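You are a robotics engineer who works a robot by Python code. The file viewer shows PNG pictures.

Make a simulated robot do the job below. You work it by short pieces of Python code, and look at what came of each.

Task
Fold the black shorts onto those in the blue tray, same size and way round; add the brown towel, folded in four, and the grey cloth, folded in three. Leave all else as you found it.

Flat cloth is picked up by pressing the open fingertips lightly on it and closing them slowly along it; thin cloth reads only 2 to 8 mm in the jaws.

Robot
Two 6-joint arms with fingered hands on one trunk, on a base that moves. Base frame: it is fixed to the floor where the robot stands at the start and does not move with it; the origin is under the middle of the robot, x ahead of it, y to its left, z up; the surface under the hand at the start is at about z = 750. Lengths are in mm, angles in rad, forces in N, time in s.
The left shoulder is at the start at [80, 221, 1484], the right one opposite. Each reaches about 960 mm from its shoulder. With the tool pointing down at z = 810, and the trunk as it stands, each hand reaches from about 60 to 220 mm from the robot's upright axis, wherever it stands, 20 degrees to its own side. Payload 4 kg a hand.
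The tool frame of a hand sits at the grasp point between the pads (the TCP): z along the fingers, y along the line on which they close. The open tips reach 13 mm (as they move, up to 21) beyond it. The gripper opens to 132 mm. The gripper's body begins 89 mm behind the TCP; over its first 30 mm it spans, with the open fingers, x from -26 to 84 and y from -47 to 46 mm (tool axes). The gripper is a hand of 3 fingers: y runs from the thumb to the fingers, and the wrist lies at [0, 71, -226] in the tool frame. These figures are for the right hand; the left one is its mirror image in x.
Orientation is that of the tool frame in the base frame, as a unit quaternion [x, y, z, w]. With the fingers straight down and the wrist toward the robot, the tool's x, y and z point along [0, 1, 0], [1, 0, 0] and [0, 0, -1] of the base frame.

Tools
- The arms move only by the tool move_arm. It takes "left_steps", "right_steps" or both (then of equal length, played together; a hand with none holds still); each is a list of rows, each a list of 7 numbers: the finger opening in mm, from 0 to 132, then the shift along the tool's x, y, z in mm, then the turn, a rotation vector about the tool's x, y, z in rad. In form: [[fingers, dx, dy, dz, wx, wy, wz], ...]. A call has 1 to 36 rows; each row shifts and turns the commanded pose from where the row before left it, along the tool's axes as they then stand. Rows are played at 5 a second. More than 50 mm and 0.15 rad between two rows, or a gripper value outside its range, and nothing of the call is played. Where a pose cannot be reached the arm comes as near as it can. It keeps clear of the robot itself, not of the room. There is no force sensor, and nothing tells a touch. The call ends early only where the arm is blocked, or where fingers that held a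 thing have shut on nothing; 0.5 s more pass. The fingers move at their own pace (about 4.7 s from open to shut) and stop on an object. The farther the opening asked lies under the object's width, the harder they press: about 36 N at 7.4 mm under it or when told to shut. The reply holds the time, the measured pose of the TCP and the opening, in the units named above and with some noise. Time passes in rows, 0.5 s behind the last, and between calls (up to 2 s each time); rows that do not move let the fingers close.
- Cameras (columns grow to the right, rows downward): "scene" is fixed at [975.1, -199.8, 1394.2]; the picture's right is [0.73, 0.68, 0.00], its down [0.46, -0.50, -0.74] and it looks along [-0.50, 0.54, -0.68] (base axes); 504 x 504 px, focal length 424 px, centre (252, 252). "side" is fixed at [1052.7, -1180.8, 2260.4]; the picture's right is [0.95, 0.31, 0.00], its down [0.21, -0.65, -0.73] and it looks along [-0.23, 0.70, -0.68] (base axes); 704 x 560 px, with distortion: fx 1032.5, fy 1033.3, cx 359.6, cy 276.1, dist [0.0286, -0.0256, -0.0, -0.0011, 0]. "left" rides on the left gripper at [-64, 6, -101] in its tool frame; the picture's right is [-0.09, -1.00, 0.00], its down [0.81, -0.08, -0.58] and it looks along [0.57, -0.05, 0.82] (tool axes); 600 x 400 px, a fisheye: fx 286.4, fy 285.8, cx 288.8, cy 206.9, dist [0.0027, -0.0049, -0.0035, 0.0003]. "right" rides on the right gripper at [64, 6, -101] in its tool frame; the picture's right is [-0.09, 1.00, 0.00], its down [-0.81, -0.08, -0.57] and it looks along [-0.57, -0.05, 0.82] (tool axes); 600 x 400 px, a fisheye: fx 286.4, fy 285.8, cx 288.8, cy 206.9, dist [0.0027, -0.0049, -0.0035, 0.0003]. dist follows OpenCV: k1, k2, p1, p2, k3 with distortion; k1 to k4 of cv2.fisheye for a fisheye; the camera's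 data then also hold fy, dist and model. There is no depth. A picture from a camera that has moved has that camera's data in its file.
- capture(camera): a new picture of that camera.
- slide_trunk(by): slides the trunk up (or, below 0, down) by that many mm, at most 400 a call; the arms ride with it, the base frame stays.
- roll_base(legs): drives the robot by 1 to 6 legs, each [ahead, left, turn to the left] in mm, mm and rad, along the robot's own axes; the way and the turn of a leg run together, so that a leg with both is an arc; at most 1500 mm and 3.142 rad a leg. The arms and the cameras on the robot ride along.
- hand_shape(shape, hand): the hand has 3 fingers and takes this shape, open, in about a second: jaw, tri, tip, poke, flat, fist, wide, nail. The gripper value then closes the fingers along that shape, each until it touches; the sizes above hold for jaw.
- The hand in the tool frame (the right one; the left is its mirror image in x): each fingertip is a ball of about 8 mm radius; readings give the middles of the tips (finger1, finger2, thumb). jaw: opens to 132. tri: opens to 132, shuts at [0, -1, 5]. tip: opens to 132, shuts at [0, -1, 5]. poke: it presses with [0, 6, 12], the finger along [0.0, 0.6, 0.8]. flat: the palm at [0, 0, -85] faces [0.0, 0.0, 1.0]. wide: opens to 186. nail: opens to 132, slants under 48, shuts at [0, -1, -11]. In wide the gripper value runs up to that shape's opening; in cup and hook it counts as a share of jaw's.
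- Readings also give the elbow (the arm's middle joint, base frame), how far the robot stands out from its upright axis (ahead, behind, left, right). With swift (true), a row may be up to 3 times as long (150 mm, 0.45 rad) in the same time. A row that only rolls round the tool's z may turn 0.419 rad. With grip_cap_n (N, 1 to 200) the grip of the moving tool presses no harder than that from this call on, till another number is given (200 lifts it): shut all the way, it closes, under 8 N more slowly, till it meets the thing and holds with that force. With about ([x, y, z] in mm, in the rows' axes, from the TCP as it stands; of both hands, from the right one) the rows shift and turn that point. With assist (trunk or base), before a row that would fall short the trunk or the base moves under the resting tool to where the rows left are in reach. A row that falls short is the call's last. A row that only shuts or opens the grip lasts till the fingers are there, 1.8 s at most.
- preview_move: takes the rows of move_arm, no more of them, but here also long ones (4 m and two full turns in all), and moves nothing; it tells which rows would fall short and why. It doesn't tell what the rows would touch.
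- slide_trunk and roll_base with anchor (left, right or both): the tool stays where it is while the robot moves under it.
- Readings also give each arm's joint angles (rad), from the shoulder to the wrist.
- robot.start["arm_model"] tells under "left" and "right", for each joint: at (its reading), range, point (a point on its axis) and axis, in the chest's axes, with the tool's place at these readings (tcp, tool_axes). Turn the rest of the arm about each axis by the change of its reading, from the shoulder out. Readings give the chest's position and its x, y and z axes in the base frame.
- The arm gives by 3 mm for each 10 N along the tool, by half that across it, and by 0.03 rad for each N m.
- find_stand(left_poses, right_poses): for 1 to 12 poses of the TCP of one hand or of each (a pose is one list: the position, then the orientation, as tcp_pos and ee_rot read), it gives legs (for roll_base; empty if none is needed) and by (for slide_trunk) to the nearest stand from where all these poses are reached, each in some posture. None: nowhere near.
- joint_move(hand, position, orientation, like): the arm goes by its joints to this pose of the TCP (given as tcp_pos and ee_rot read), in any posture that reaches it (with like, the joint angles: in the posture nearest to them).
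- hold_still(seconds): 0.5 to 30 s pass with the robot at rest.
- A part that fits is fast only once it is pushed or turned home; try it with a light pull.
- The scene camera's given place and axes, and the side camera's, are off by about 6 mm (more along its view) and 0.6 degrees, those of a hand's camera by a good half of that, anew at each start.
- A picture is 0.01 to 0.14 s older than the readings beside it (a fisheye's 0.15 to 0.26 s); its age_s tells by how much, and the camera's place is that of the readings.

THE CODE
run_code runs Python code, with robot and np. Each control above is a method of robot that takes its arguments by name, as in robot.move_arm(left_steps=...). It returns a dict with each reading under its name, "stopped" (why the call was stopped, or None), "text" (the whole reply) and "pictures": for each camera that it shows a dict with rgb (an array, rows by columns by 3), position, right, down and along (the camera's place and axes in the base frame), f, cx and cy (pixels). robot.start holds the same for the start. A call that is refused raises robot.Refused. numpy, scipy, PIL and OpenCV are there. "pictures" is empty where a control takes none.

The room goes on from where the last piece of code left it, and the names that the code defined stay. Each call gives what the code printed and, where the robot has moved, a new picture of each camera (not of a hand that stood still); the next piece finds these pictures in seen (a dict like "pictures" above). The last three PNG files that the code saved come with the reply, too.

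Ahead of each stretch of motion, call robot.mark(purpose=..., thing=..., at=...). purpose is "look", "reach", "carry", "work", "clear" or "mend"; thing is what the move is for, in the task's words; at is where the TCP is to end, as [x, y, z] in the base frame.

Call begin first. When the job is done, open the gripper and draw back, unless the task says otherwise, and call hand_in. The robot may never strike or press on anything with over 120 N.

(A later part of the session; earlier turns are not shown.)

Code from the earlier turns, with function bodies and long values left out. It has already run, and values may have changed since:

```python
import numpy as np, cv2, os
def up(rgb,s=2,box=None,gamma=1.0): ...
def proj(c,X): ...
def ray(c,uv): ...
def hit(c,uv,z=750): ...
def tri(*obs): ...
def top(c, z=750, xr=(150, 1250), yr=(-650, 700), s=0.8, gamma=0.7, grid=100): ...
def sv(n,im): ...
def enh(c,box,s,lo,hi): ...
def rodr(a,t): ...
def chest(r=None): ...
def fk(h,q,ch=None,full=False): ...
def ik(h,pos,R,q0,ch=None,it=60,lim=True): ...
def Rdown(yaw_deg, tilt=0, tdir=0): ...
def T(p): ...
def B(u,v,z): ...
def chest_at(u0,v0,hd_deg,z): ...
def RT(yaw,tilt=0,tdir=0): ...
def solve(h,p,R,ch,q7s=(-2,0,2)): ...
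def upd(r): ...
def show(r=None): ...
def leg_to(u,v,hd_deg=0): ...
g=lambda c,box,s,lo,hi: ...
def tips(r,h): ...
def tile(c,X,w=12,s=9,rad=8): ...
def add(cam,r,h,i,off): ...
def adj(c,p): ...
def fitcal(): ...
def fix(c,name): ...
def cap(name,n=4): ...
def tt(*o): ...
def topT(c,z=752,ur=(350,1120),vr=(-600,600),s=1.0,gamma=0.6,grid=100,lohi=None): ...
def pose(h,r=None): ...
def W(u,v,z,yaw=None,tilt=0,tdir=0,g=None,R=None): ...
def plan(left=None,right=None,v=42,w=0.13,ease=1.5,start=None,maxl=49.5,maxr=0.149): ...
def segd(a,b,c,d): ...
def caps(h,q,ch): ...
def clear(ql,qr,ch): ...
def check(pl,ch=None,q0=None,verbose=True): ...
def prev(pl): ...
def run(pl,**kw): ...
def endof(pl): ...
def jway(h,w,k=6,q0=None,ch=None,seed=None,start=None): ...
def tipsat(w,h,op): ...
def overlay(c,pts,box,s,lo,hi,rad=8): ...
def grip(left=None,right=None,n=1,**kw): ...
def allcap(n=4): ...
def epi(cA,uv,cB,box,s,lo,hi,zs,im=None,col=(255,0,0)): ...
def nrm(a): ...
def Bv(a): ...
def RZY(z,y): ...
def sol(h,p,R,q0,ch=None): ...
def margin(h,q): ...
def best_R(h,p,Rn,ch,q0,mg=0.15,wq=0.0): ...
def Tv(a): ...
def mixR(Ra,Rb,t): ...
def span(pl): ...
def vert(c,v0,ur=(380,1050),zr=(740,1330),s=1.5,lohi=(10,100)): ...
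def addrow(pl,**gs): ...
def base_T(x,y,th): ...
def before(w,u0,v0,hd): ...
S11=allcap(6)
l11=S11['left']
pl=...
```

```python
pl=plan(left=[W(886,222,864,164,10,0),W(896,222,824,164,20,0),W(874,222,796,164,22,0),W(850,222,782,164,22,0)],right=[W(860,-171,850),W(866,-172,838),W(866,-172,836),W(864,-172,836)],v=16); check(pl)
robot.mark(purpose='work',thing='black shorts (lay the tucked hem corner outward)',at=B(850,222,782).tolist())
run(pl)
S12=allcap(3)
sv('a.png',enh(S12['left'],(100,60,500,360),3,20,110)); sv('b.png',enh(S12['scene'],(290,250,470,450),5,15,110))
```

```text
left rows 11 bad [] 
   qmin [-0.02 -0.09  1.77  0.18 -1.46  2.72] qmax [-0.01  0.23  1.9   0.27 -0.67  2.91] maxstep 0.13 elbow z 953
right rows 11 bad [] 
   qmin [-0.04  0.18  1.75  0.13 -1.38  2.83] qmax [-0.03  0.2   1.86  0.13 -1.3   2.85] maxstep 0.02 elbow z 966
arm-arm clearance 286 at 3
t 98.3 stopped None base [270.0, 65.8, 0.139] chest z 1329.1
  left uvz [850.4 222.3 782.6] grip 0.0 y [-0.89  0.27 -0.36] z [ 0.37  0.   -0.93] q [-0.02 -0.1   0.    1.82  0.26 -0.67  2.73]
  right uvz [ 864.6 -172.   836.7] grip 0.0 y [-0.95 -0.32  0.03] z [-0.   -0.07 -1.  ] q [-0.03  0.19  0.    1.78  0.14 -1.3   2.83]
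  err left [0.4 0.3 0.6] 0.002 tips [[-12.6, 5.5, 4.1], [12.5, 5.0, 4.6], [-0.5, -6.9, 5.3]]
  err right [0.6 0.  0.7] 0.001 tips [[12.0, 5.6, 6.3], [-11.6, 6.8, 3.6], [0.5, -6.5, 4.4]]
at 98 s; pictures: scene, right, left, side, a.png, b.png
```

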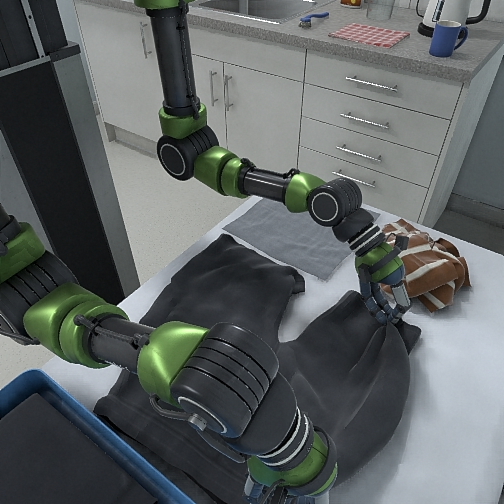

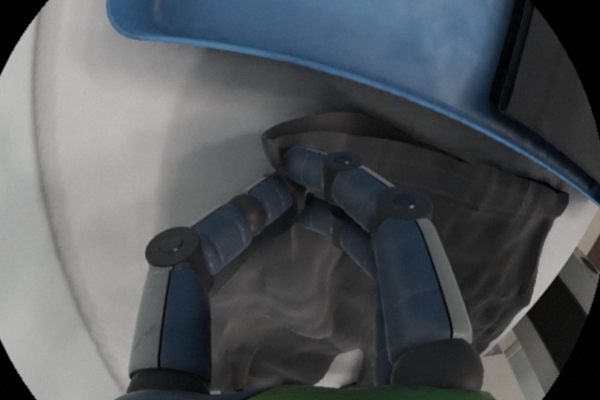

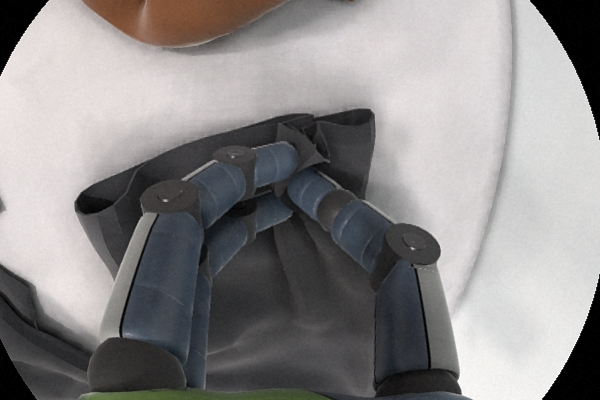

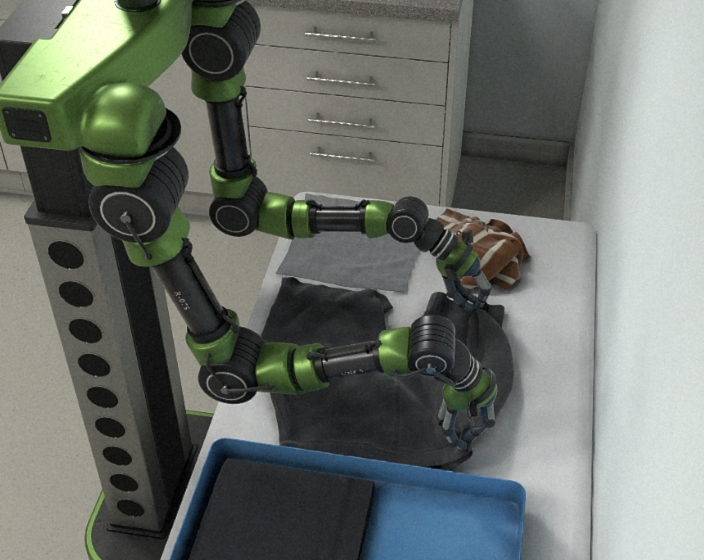

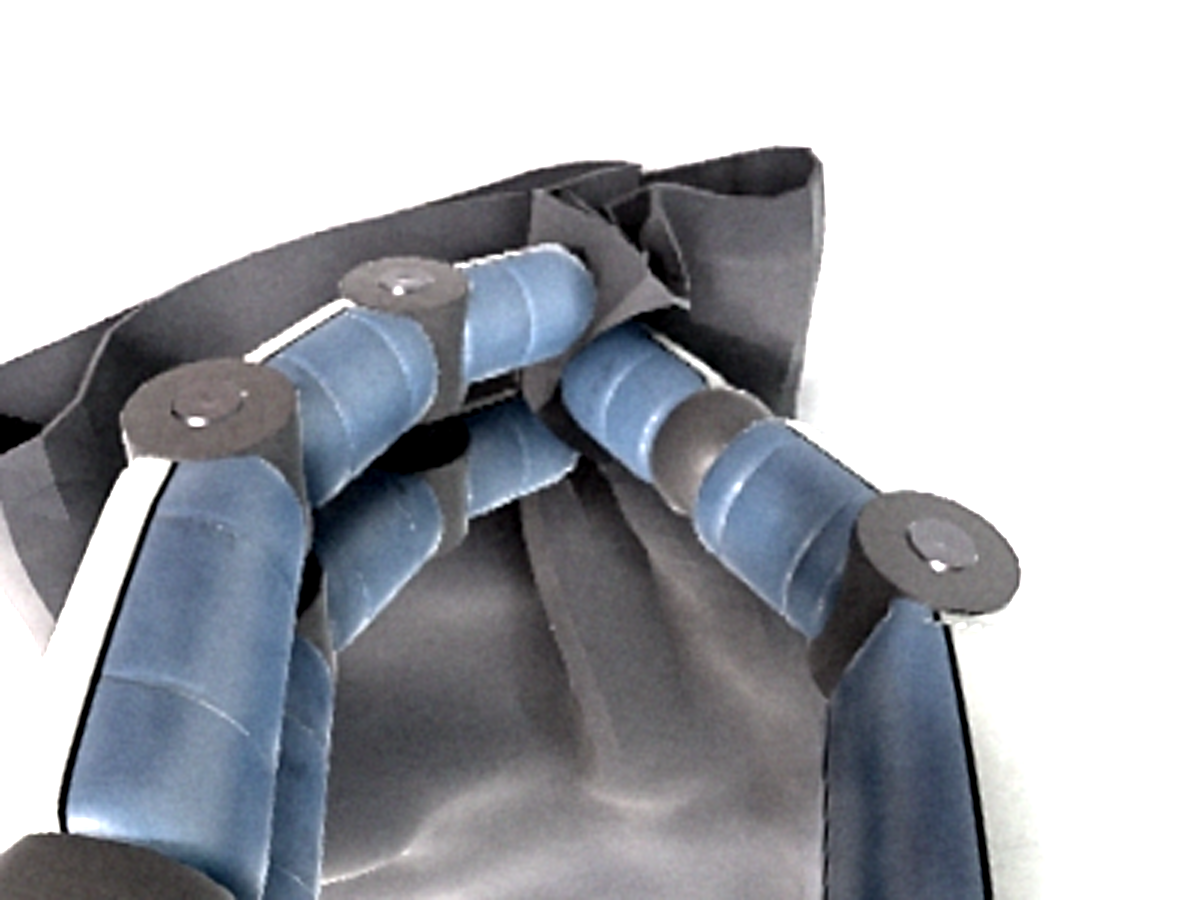

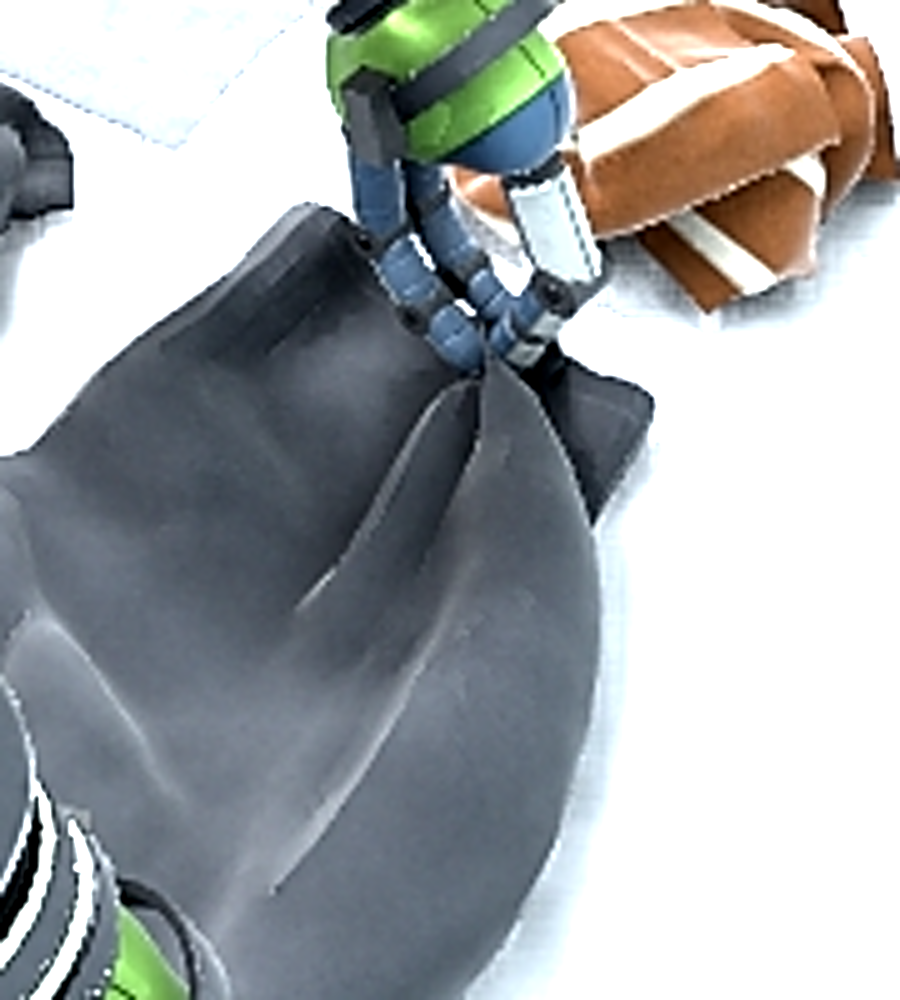

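```python
robot.mark(purpose='reach',thing='black shorts (true far hem corner)',at=B(900,226,765).tolist())
grip(left=30)
pl=plan(left=[W(852,223,815,164,12,0),W(895,228,818,164)],v=20); check(pl); run(pl)
S13=allcap(3)
sv('a.png',overlay(S13['left'],tipsat(W(897,226,766,164),'left',30),(130,40,450,300),3.5,20,110)); sv('b.png',enh(S13['scene'],(290,250,470,450),5,15,110))
```

```text
t 99.6 stopped None base [270.0, 65.7, 0.139] chest z 1329.0
  left uvz [850.2 222.3 782. ] grip 30.8 y [-0.89  0.27 -0.36] z [ 0.37  0.   -0.93] q [-0.02 -0.1   0.    1.82  0.26 -0.68  2.73]
  right uvz [ 864.6 -171.9  836.6] grip 0.0 y [-0.95 -0.32  0.03] z [-0.   -0.07 -1.  ] q [-0.03  0.19  0.    1.78  0.14 -1.3   2.83]
  tips [[[-11.3, 24.2, 3.6], [12.2, 22.9, 4.8], [0.4, -23.9, 3.8]]]
left rows 6 bad [] 
   qmin [-0.02 -0.09  1.6   0.2  -1.2   2.72] qmax [-0.    0.27  1.85  0.27 -0.67  2.85] maxstep 0.17 elbow z 953
arm-arm clearance 292 at 4
t 101.3 stopped None base [270.0, 65.7, 0.139] chest z 1329.0
  left uvz [894.6 228.7 818.3] grip 30.1 y [-0.96  0.28 -0.  ] z [-0. -0. -1.] q [-0.    0.26  0.    1.63  0.19 -1.21  2.86]
  right uvz [ 864.5 -171.9  836.8] grip 0.0 y [-0.95 -0.32  0.03] z [-0.   -0.07 -1.  ] q [-0.03  0.19  0.    1.78  0.14 -1.3   2.83]
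  err left [-0.4  0.7  0.3] 0.003 tips [[-11.7, 23.4, 5.1], [12.2, 22.9, 4.8], [0.4, -23.9, 3.8]]
at 101 s; pictures: scene, left, side, a.png, b.png
```

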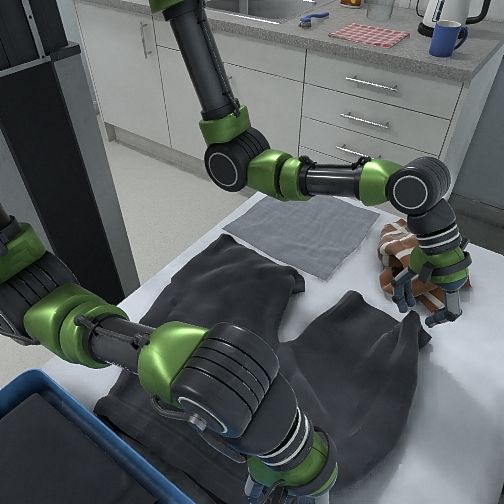

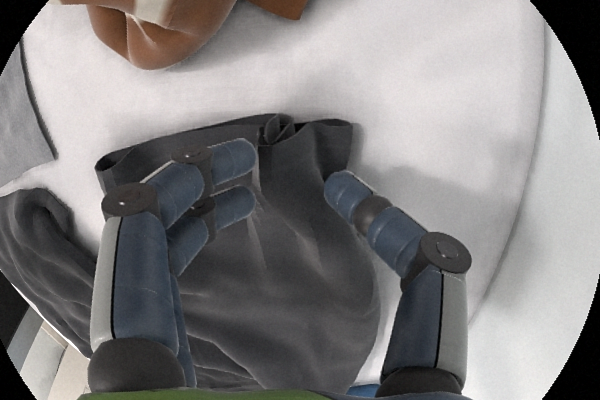

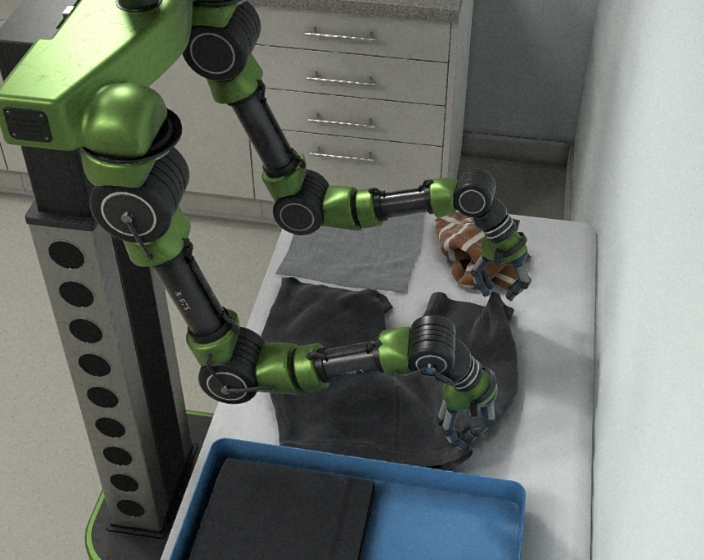

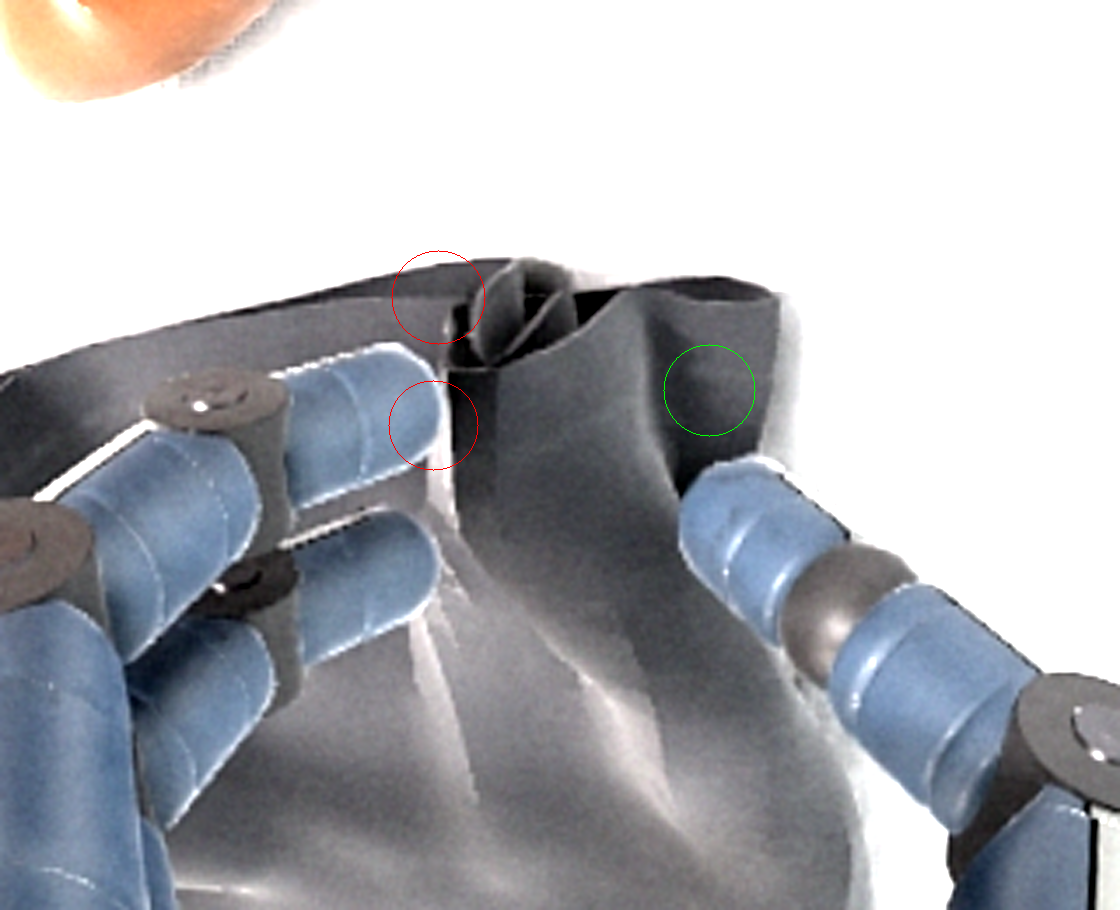

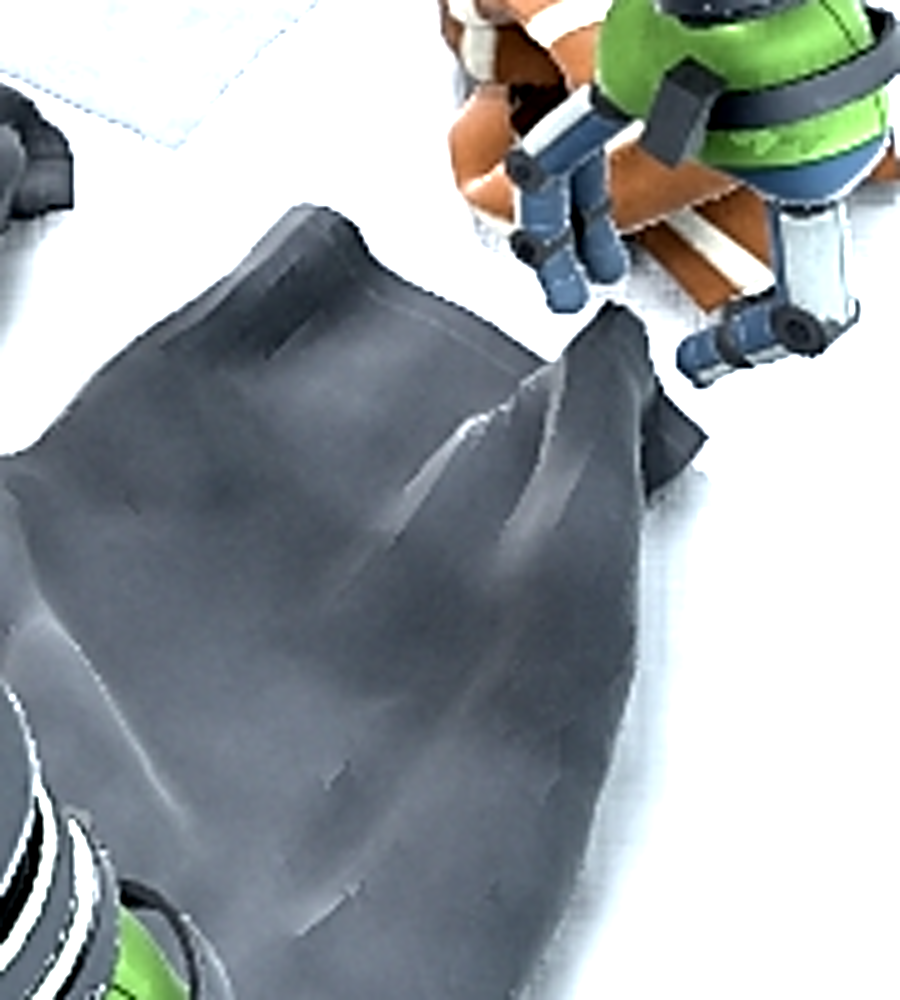

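```python
c,e=tt((S13['left'],(352.4,124.5)),(S13['scene'],(431,337))); print(c,e)
u0,v0=c[0]-1,c[1]-22
pl=plan(left=[W(u0+22,v0,806,166,g=28),W(u0+18,v0,780,166),W(u0,v0,765.5,166)],v=[20,18,10]); check(pl); run(pl)
c1=cap('left',1); sv('a.png',enh(c1,(170,40,430,300),3,15,100))
```

```text
[931.6 235.8 765. ] [1.2 1.2]
left rows 9 bad [] 
   qmin [-0.03  0.27  1.29  0.16 -1.2   2.85] qmax [ 0.    0.42  1.61  0.2  -1.    2.9 ] maxstep 0.1 elbow z 978
arm-arm clearance 285 at 9
t 103.7 stopped None base [270.0, 65.7, 0.139] chest z 1329.1
  left uvz [931.5 213.  766.1] grip 28.3 y [-0.97  0.24  0.  ] z [-0.  0. -1.] q [-0.04  0.34  0.    1.35  0.15 -1.01  2.9 ]
  right uvz [ 864.5 -172.1  836.6] grip 0.0 y [-0.95 -0.32  0.03] z [-0.   -0.07 -1.  ] q [-0.03  0.19  0.    1.78  0.14 -1.3   2.83]
  err left [ 0.9 -0.8  0.6] 0.003 tips [[-11.1, 22.2, 4.8], [11.7, 21.1, 4.9], [-0.4, -22.8, 4.1]]
at 104 s; pictures: scene, left, side, a.png
```

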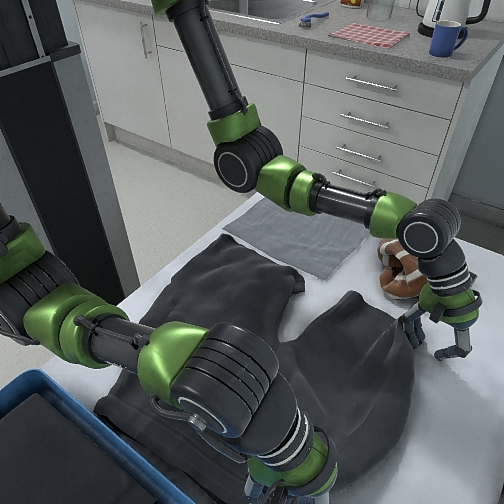

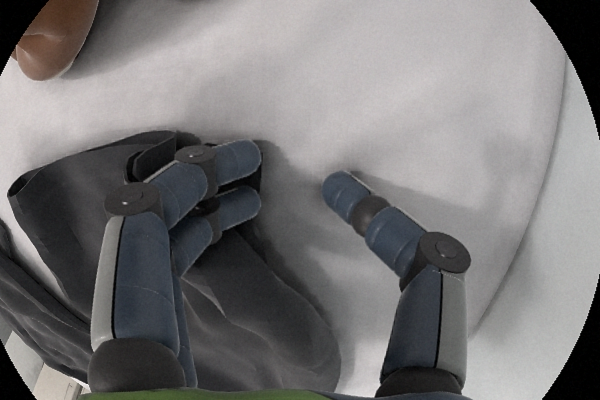

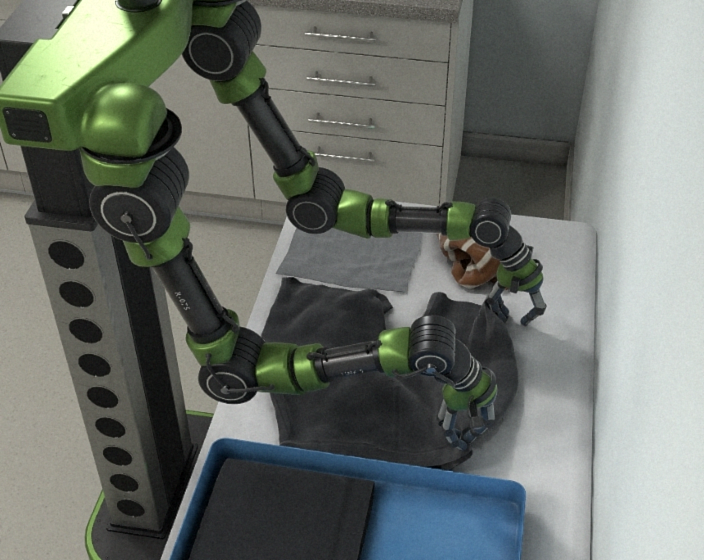

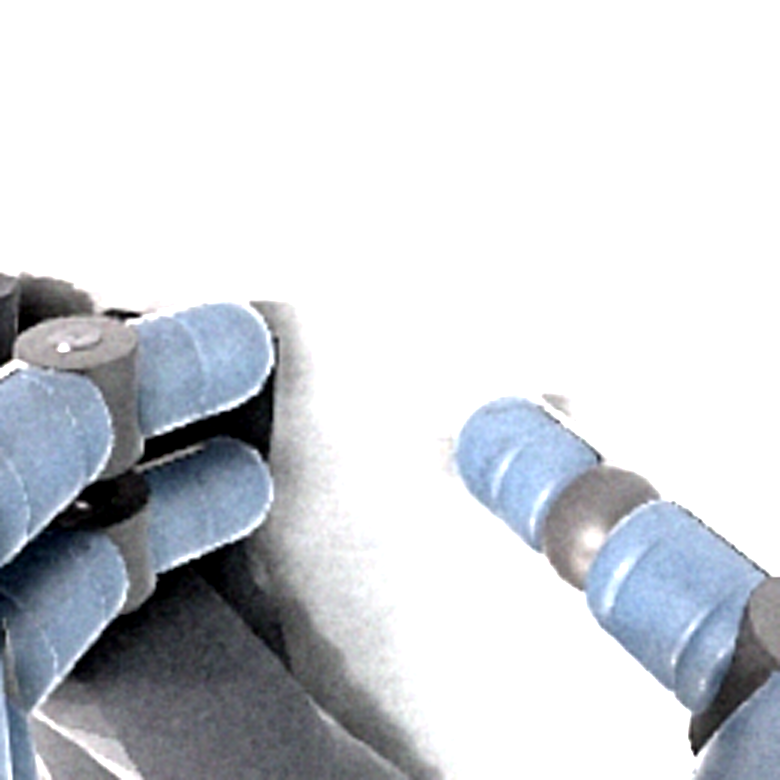

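```python
robot.mark(purpose='work',thing='black shorts (stroke the hem corner out)',at=B(950,213,765).tolist())
pl=plan(left=[W(966,213,764.8,166)],v=10); check(pl); run(pl)
c1=cap('left',1); sv('a.png',enh(c1,(70,40,430,300),3,15,100))
```

```text
left rows 5 bad [] 
   qmin [-0.04  0.35  1.17  0.16 -1.    2.87] qmax [-0.03  0.46  1.33  0.17 -0.94  2.89] maxstep 0.05 elbow z 991
arm-arm clearance 284 at 0
t 105.5 stopped None base [270.0, 65.7, 0.139] chest z 1329.1
  left uvz [965.5 212.9 766.5] grip 27.3 y [-0.97  0.24  0.  ] z [-0.  0. -1.] q [-0.04  0.45  0.    1.19  0.16 -0.96  2.89]
  right uvz [ 864.2 -172.1  836.8] grip 0.0 y [-0.95 -0.32  0.03] z [-0.   -0.07 -1.  ] q [-0.03  0.19  0.    1.78  0.14 -1.3   2.83]
  err left [-0.5 -0.1  1.7] 0.005 tips [[-10.6, 22.1, 6.8], [12.5, 21.7, 6.1], [-0.4, -22.8, 4.1]]
at 106 s; pictures: scene, left, side, a.png
```

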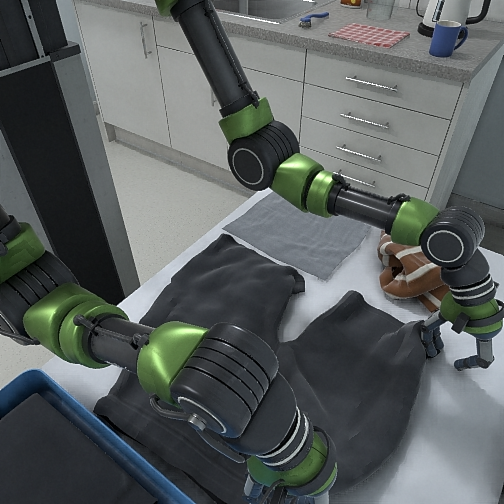

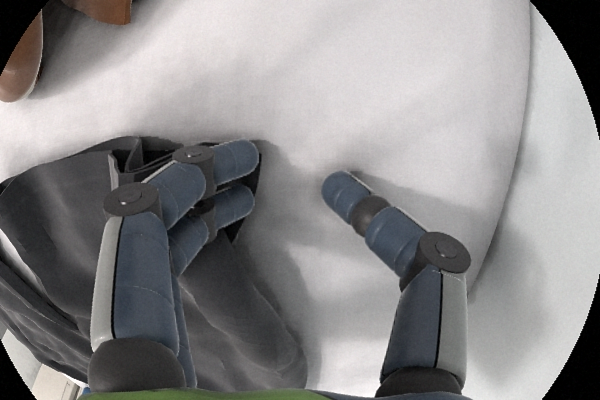

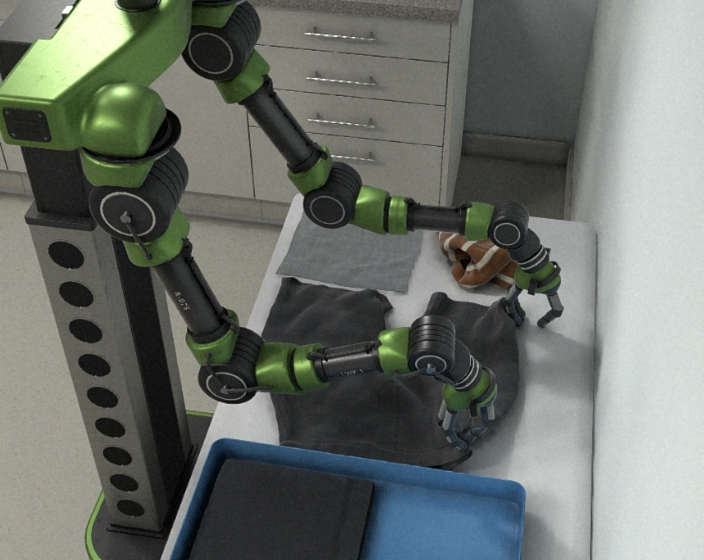

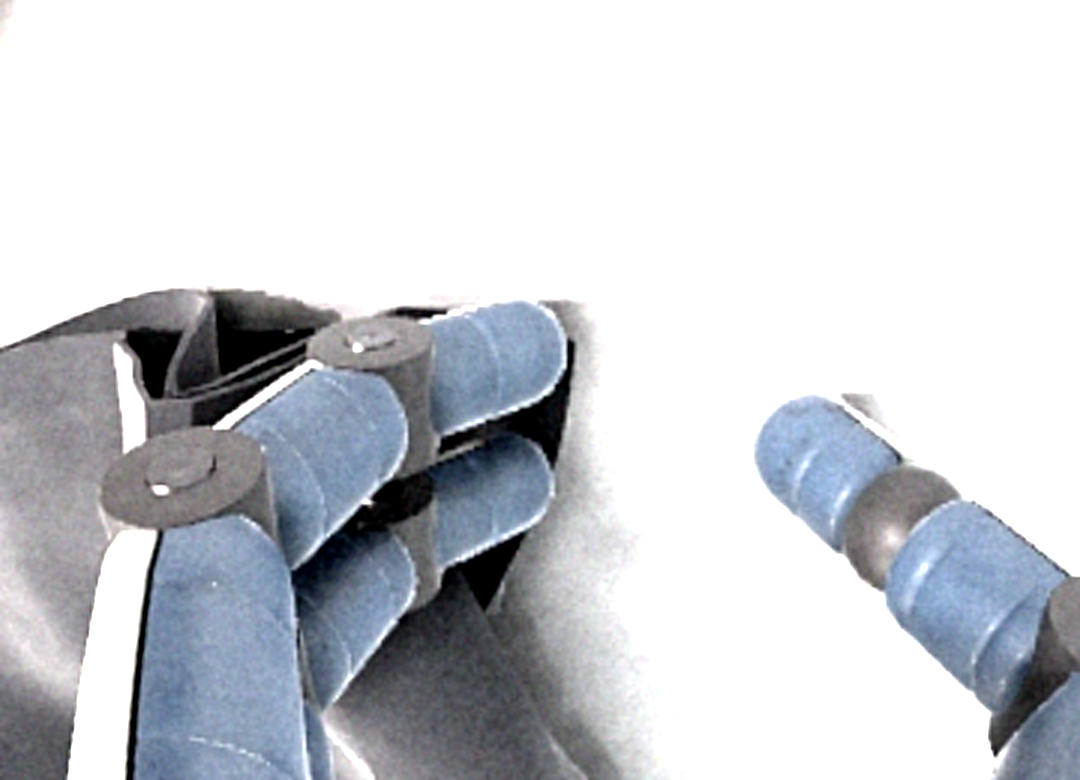

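```python
robot.mark(purpose='reach',thing='black shorts (true far hem corner)',at=B(950,212,765).tolist())
pl=plan(left=[W(966,213,782,165),W(951,212,782,165),W(950,212,765.3,165)],v=10,ease=1); run(pl)
c1=cap('left',1)
grip(left=0)
sv('a.png',np.hstack([enh(c1,(170,40,430,300),2.6,15,100),enh(cap('left',2),(170,40,430,300),2.6,15,100)]))
```

```text
t 107.3 stopped None base [270.0, 65.7, 0.139] chest z 1329.2
  left uvz [949.5 212.5 765.6] grip 28.6 y [-0.96  0.27 -0.01] z [ 0.01 -0.   -1.  ] q [-0.04  0.39  0.    1.27  0.18 -0.98  2.86]
  right uvz [ 864.1 -172.1  836.8] grip 0.0 y [-0.95 -0.32  0.03] z [-0.   -0.07 -1.  ] q [-0.03  0.19  0.    1.78  0.14 -1.3   2.83]
  err left [-0.5  0.5  0.3] 0.01 tips [[-12.7, 21.3, 5.6], [12.3, 20.2, 5.5], [-0.4, -22.8, 4.1]]
t 109.7 stopped None base [270.0, 65.8, 0.139] chest z 1329.1
  left uvz [950.1 212.7 765.4] grip 0.0 y [-0.96  0.27 -0.01] z [ 0.01  0.   -1.  ] q [-0.04  0.39  0.    1.27  0.18 -0.98  2.86]
  right uvz [ 864.  -171.9  836.3] grip 0.0 y [-0.95 -0.32  0.03] z [-0.   -0.07 -1.  ] q [-0.03  0.19  0.    1.78  0.14 -1.3   2.83]
  tips [[[-11.4, 5.2, 4.5], [11.8, 4.7, 3.8], [0.5, -3.9, 3.2]]]
at 110 s; pictures: scene, left, side, a.png
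```

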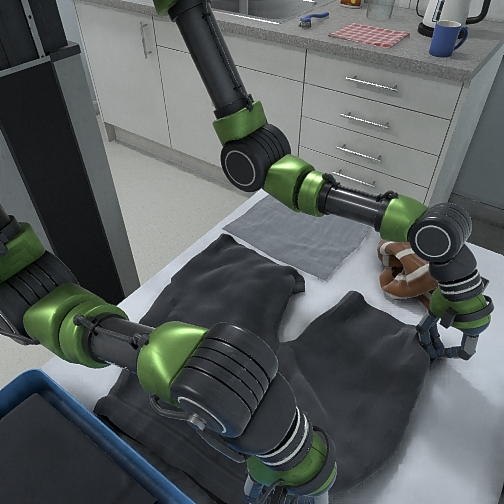

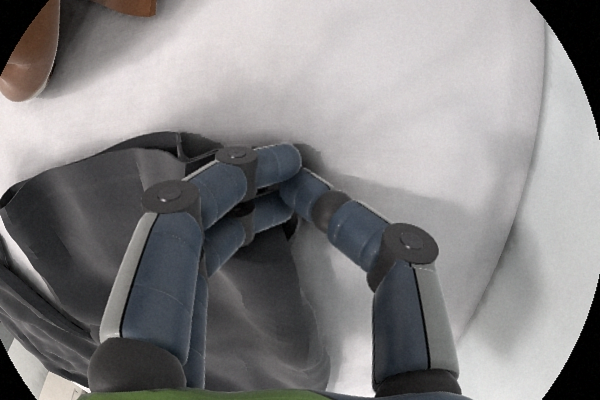

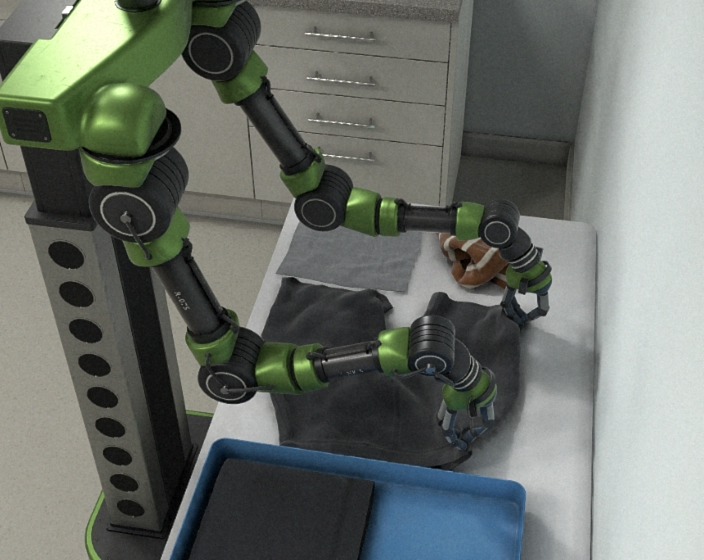

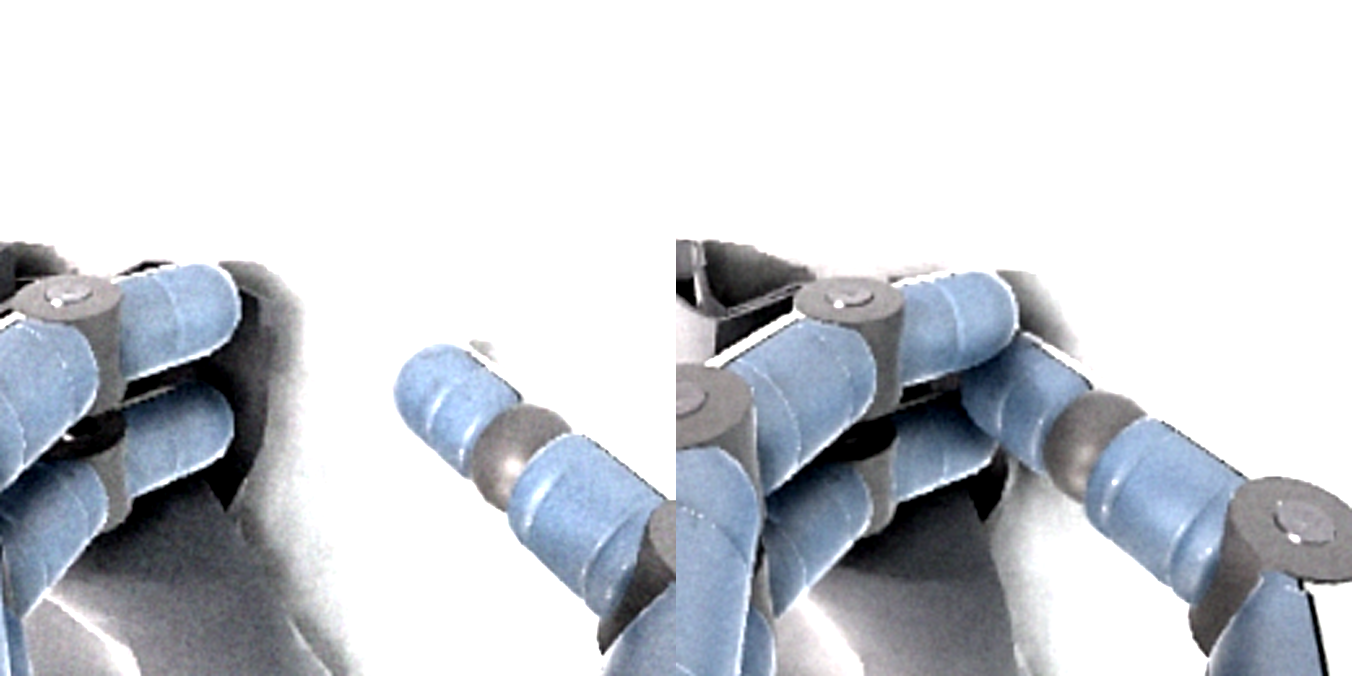

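```python
pl=plan(left=[W(948,214,795,165)],v=14,ease=1); run(pl)
S14=allcap(2); sv('a.png',enh(S14['left'],(100,60,430,320),3.2,15,110))
```

```text
t 110.9 stopped None base [270.0, 65.7, 0.139] chest z 1329.0
  left uvz [947.7 213.8 791.3] grip 0.0 y [-0.97  0.26  0.  ] z [-0. -0. -1.] q [-0.03  0.39  0.    1.35  0.18 -1.07  2.88]
  right uvz [ 864.2 -171.8  836. ] grip 0.0 y [-0.95 -0.32  0.03] z [-0.   -0.07 -1.  ] q [-0.03  0.19  0.    1.78  0.14 -1.3   2.83]
  err left [-0.3 -0.2 -3.7] 0.006 tips [[-11.1, 4.5, 4.8], [11.8, 4.7, 3.8], [0.5, -3.9, 3.2]]
at 111 s; pictures: scene, left, side, a.png
```

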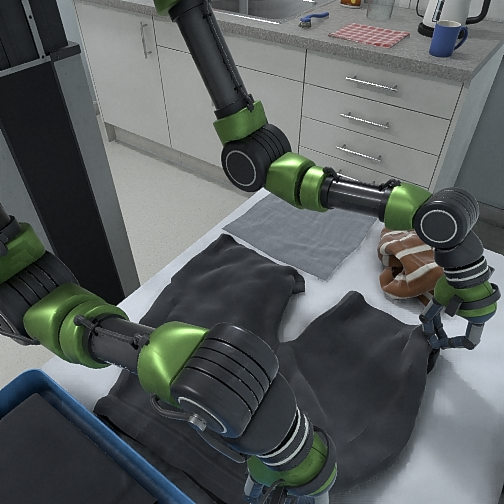

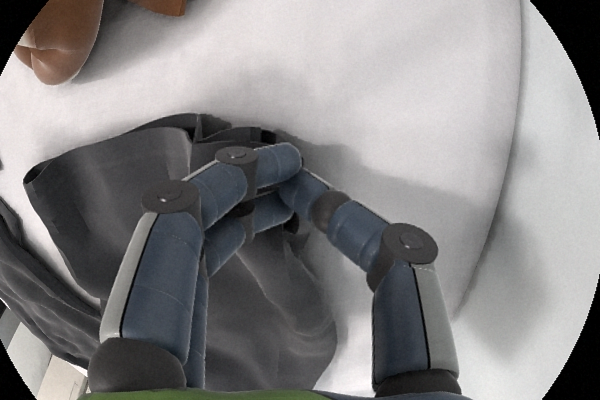

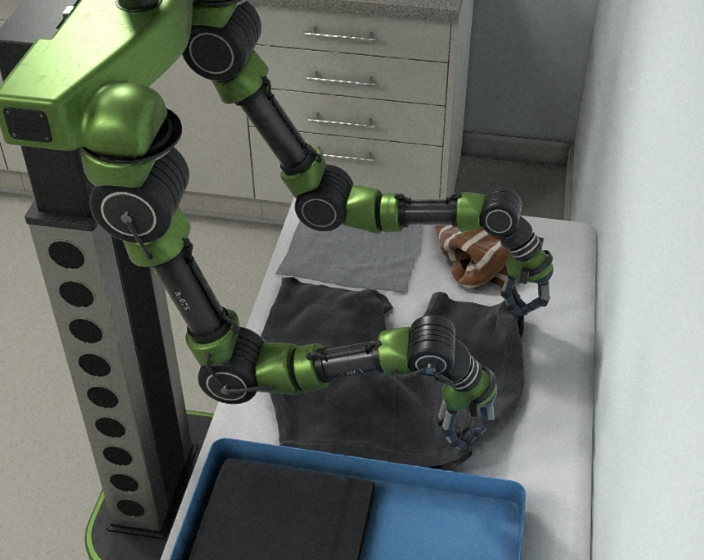

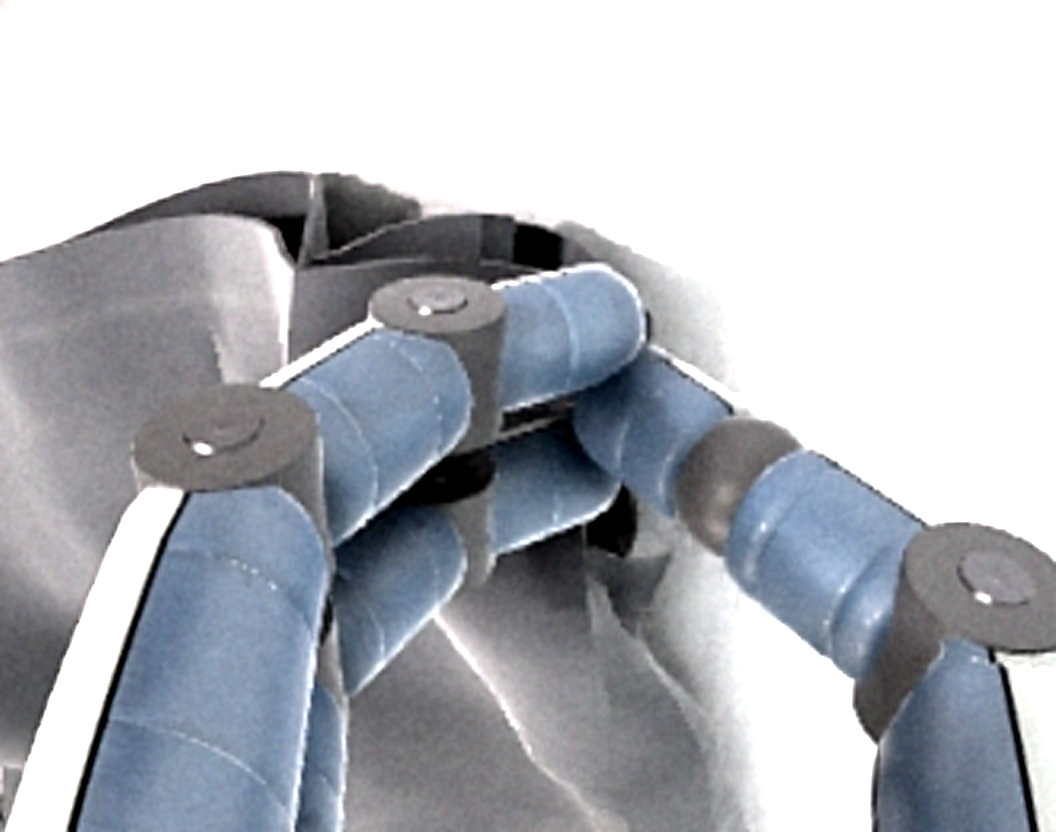

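```python
S14=allcap(4)
sv('a.png',np.hstack([enh(S14['scene'],(390,290,490,400),7,10,130),enh(S14['side'],(480,265,560,353),8.75,10,130)[:770]]))
print(S14['left']['r'].get('left_tcp_pos'))
```

```text
None
at 111 s; pictures: a.png
```

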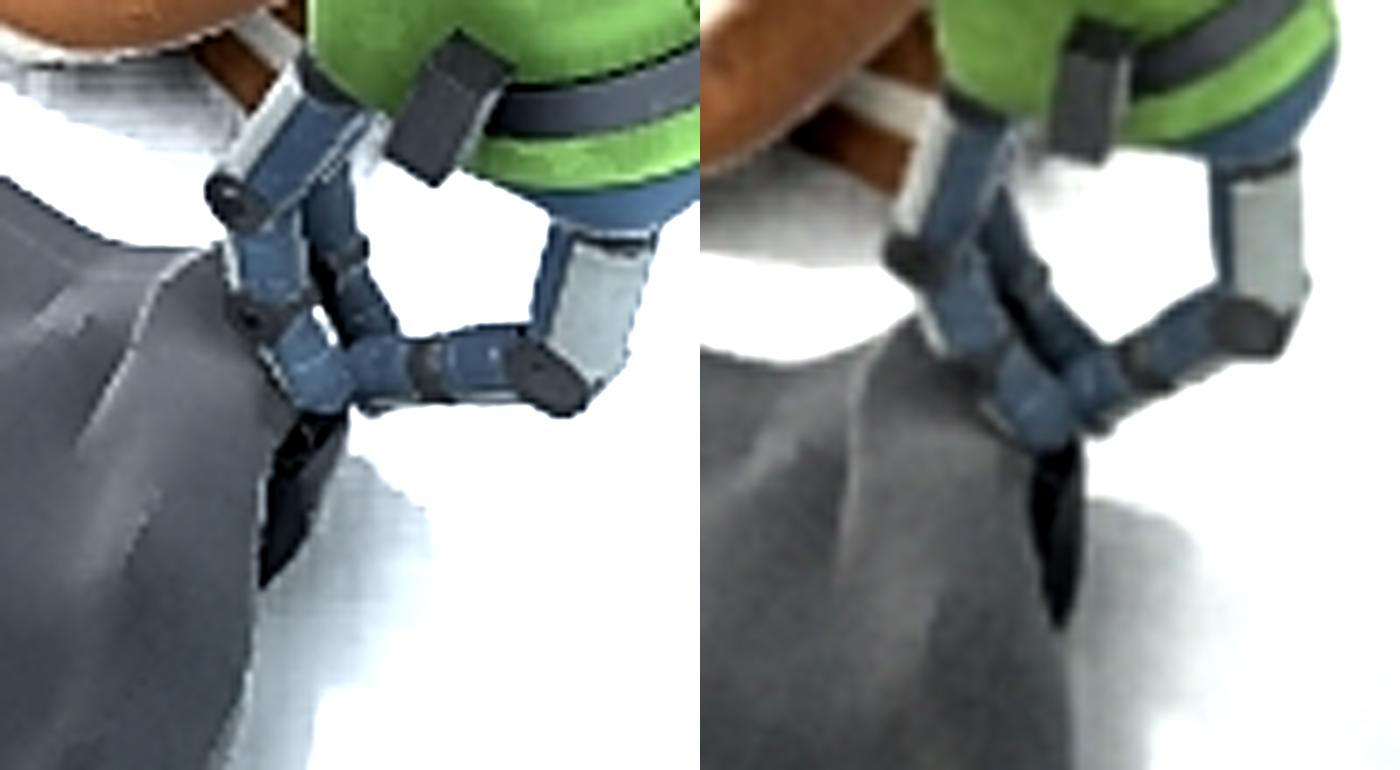

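```python
robot.mark(purpose='work',thing='black shorts (fold leg on leg)',at=B(815,226,985).tolist())
pl=plan(left=[W(925,220,885,164,4,0),W(870,224,950,163,8,0),W(815,226,985,162,12,0)],right=[W(852,-172,856),W(822,-172,890,-161,3,-60),W(790,-172,910,-160,6,-20)],v=20); check(pl); span(pl); run(pl)
S15=allcap(2); sv('a.png',enh(S15['left'],(60,40,430,400),3,15,110)); sv('b.png',enh(S15['scene'],(150,180,470,504),3.3,15,110))
```

```text
left rows 14 bad [] 
   qmin [-0.03  0.14  1.33  0.18 -1.52  2.87] qmax [ 0.    0.4   2.26  0.21 -1.06  2.89] maxstep 0.08 elbow z 964
right rows 14 bad [] 
   qmin [-0.03  0.03  1.76  0.13 -1.45  2.84] qmax [-0.02  0.2   2.18  0.18 -1.3   2.86] maxstep 0.05 elbow z 955
arm-arm clearance 285 at 0
span [397, 397, 397, 397, 398, 399, 400, 401, 402, 403, 403, 404, 405, 406, 406]
t 114.2 stopped None base [270.0, 65.7, 0.139] chest z 1329.0
  left uvz [815.4 225.1 986.3] grip 0.0 y [-0.93  0.31 -0.2 ] z [ 0.21  0.   -0.98] q [-0.01  0.14  0.    2.28  0.19 -1.53  2.89]
  right uvz [ 789.7 -171.6  910. ] grip 0.0 y [-0.94 -0.34 -0.08] z [ 0.1  -0.04 -0.99] q [-0.01  0.02  0.    2.19  0.18 -1.45  2.84]
  err left [ 0.4 -0.9  1.3] 0.004 tips [[-12.0, 4.7, 4.6], [11.8, 4.7, 3.8], [0.5, -3.9, 3.2]]
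  err right [-0.3  0.4  0. ] 0.004 tips [[12.0, 5.6, 6.3], [-11.6, 6.8, 3.6], [0.5, -6.5, 4.4]]
at 114 s; pictures: scene, right, left, side, a.png, b.png
```

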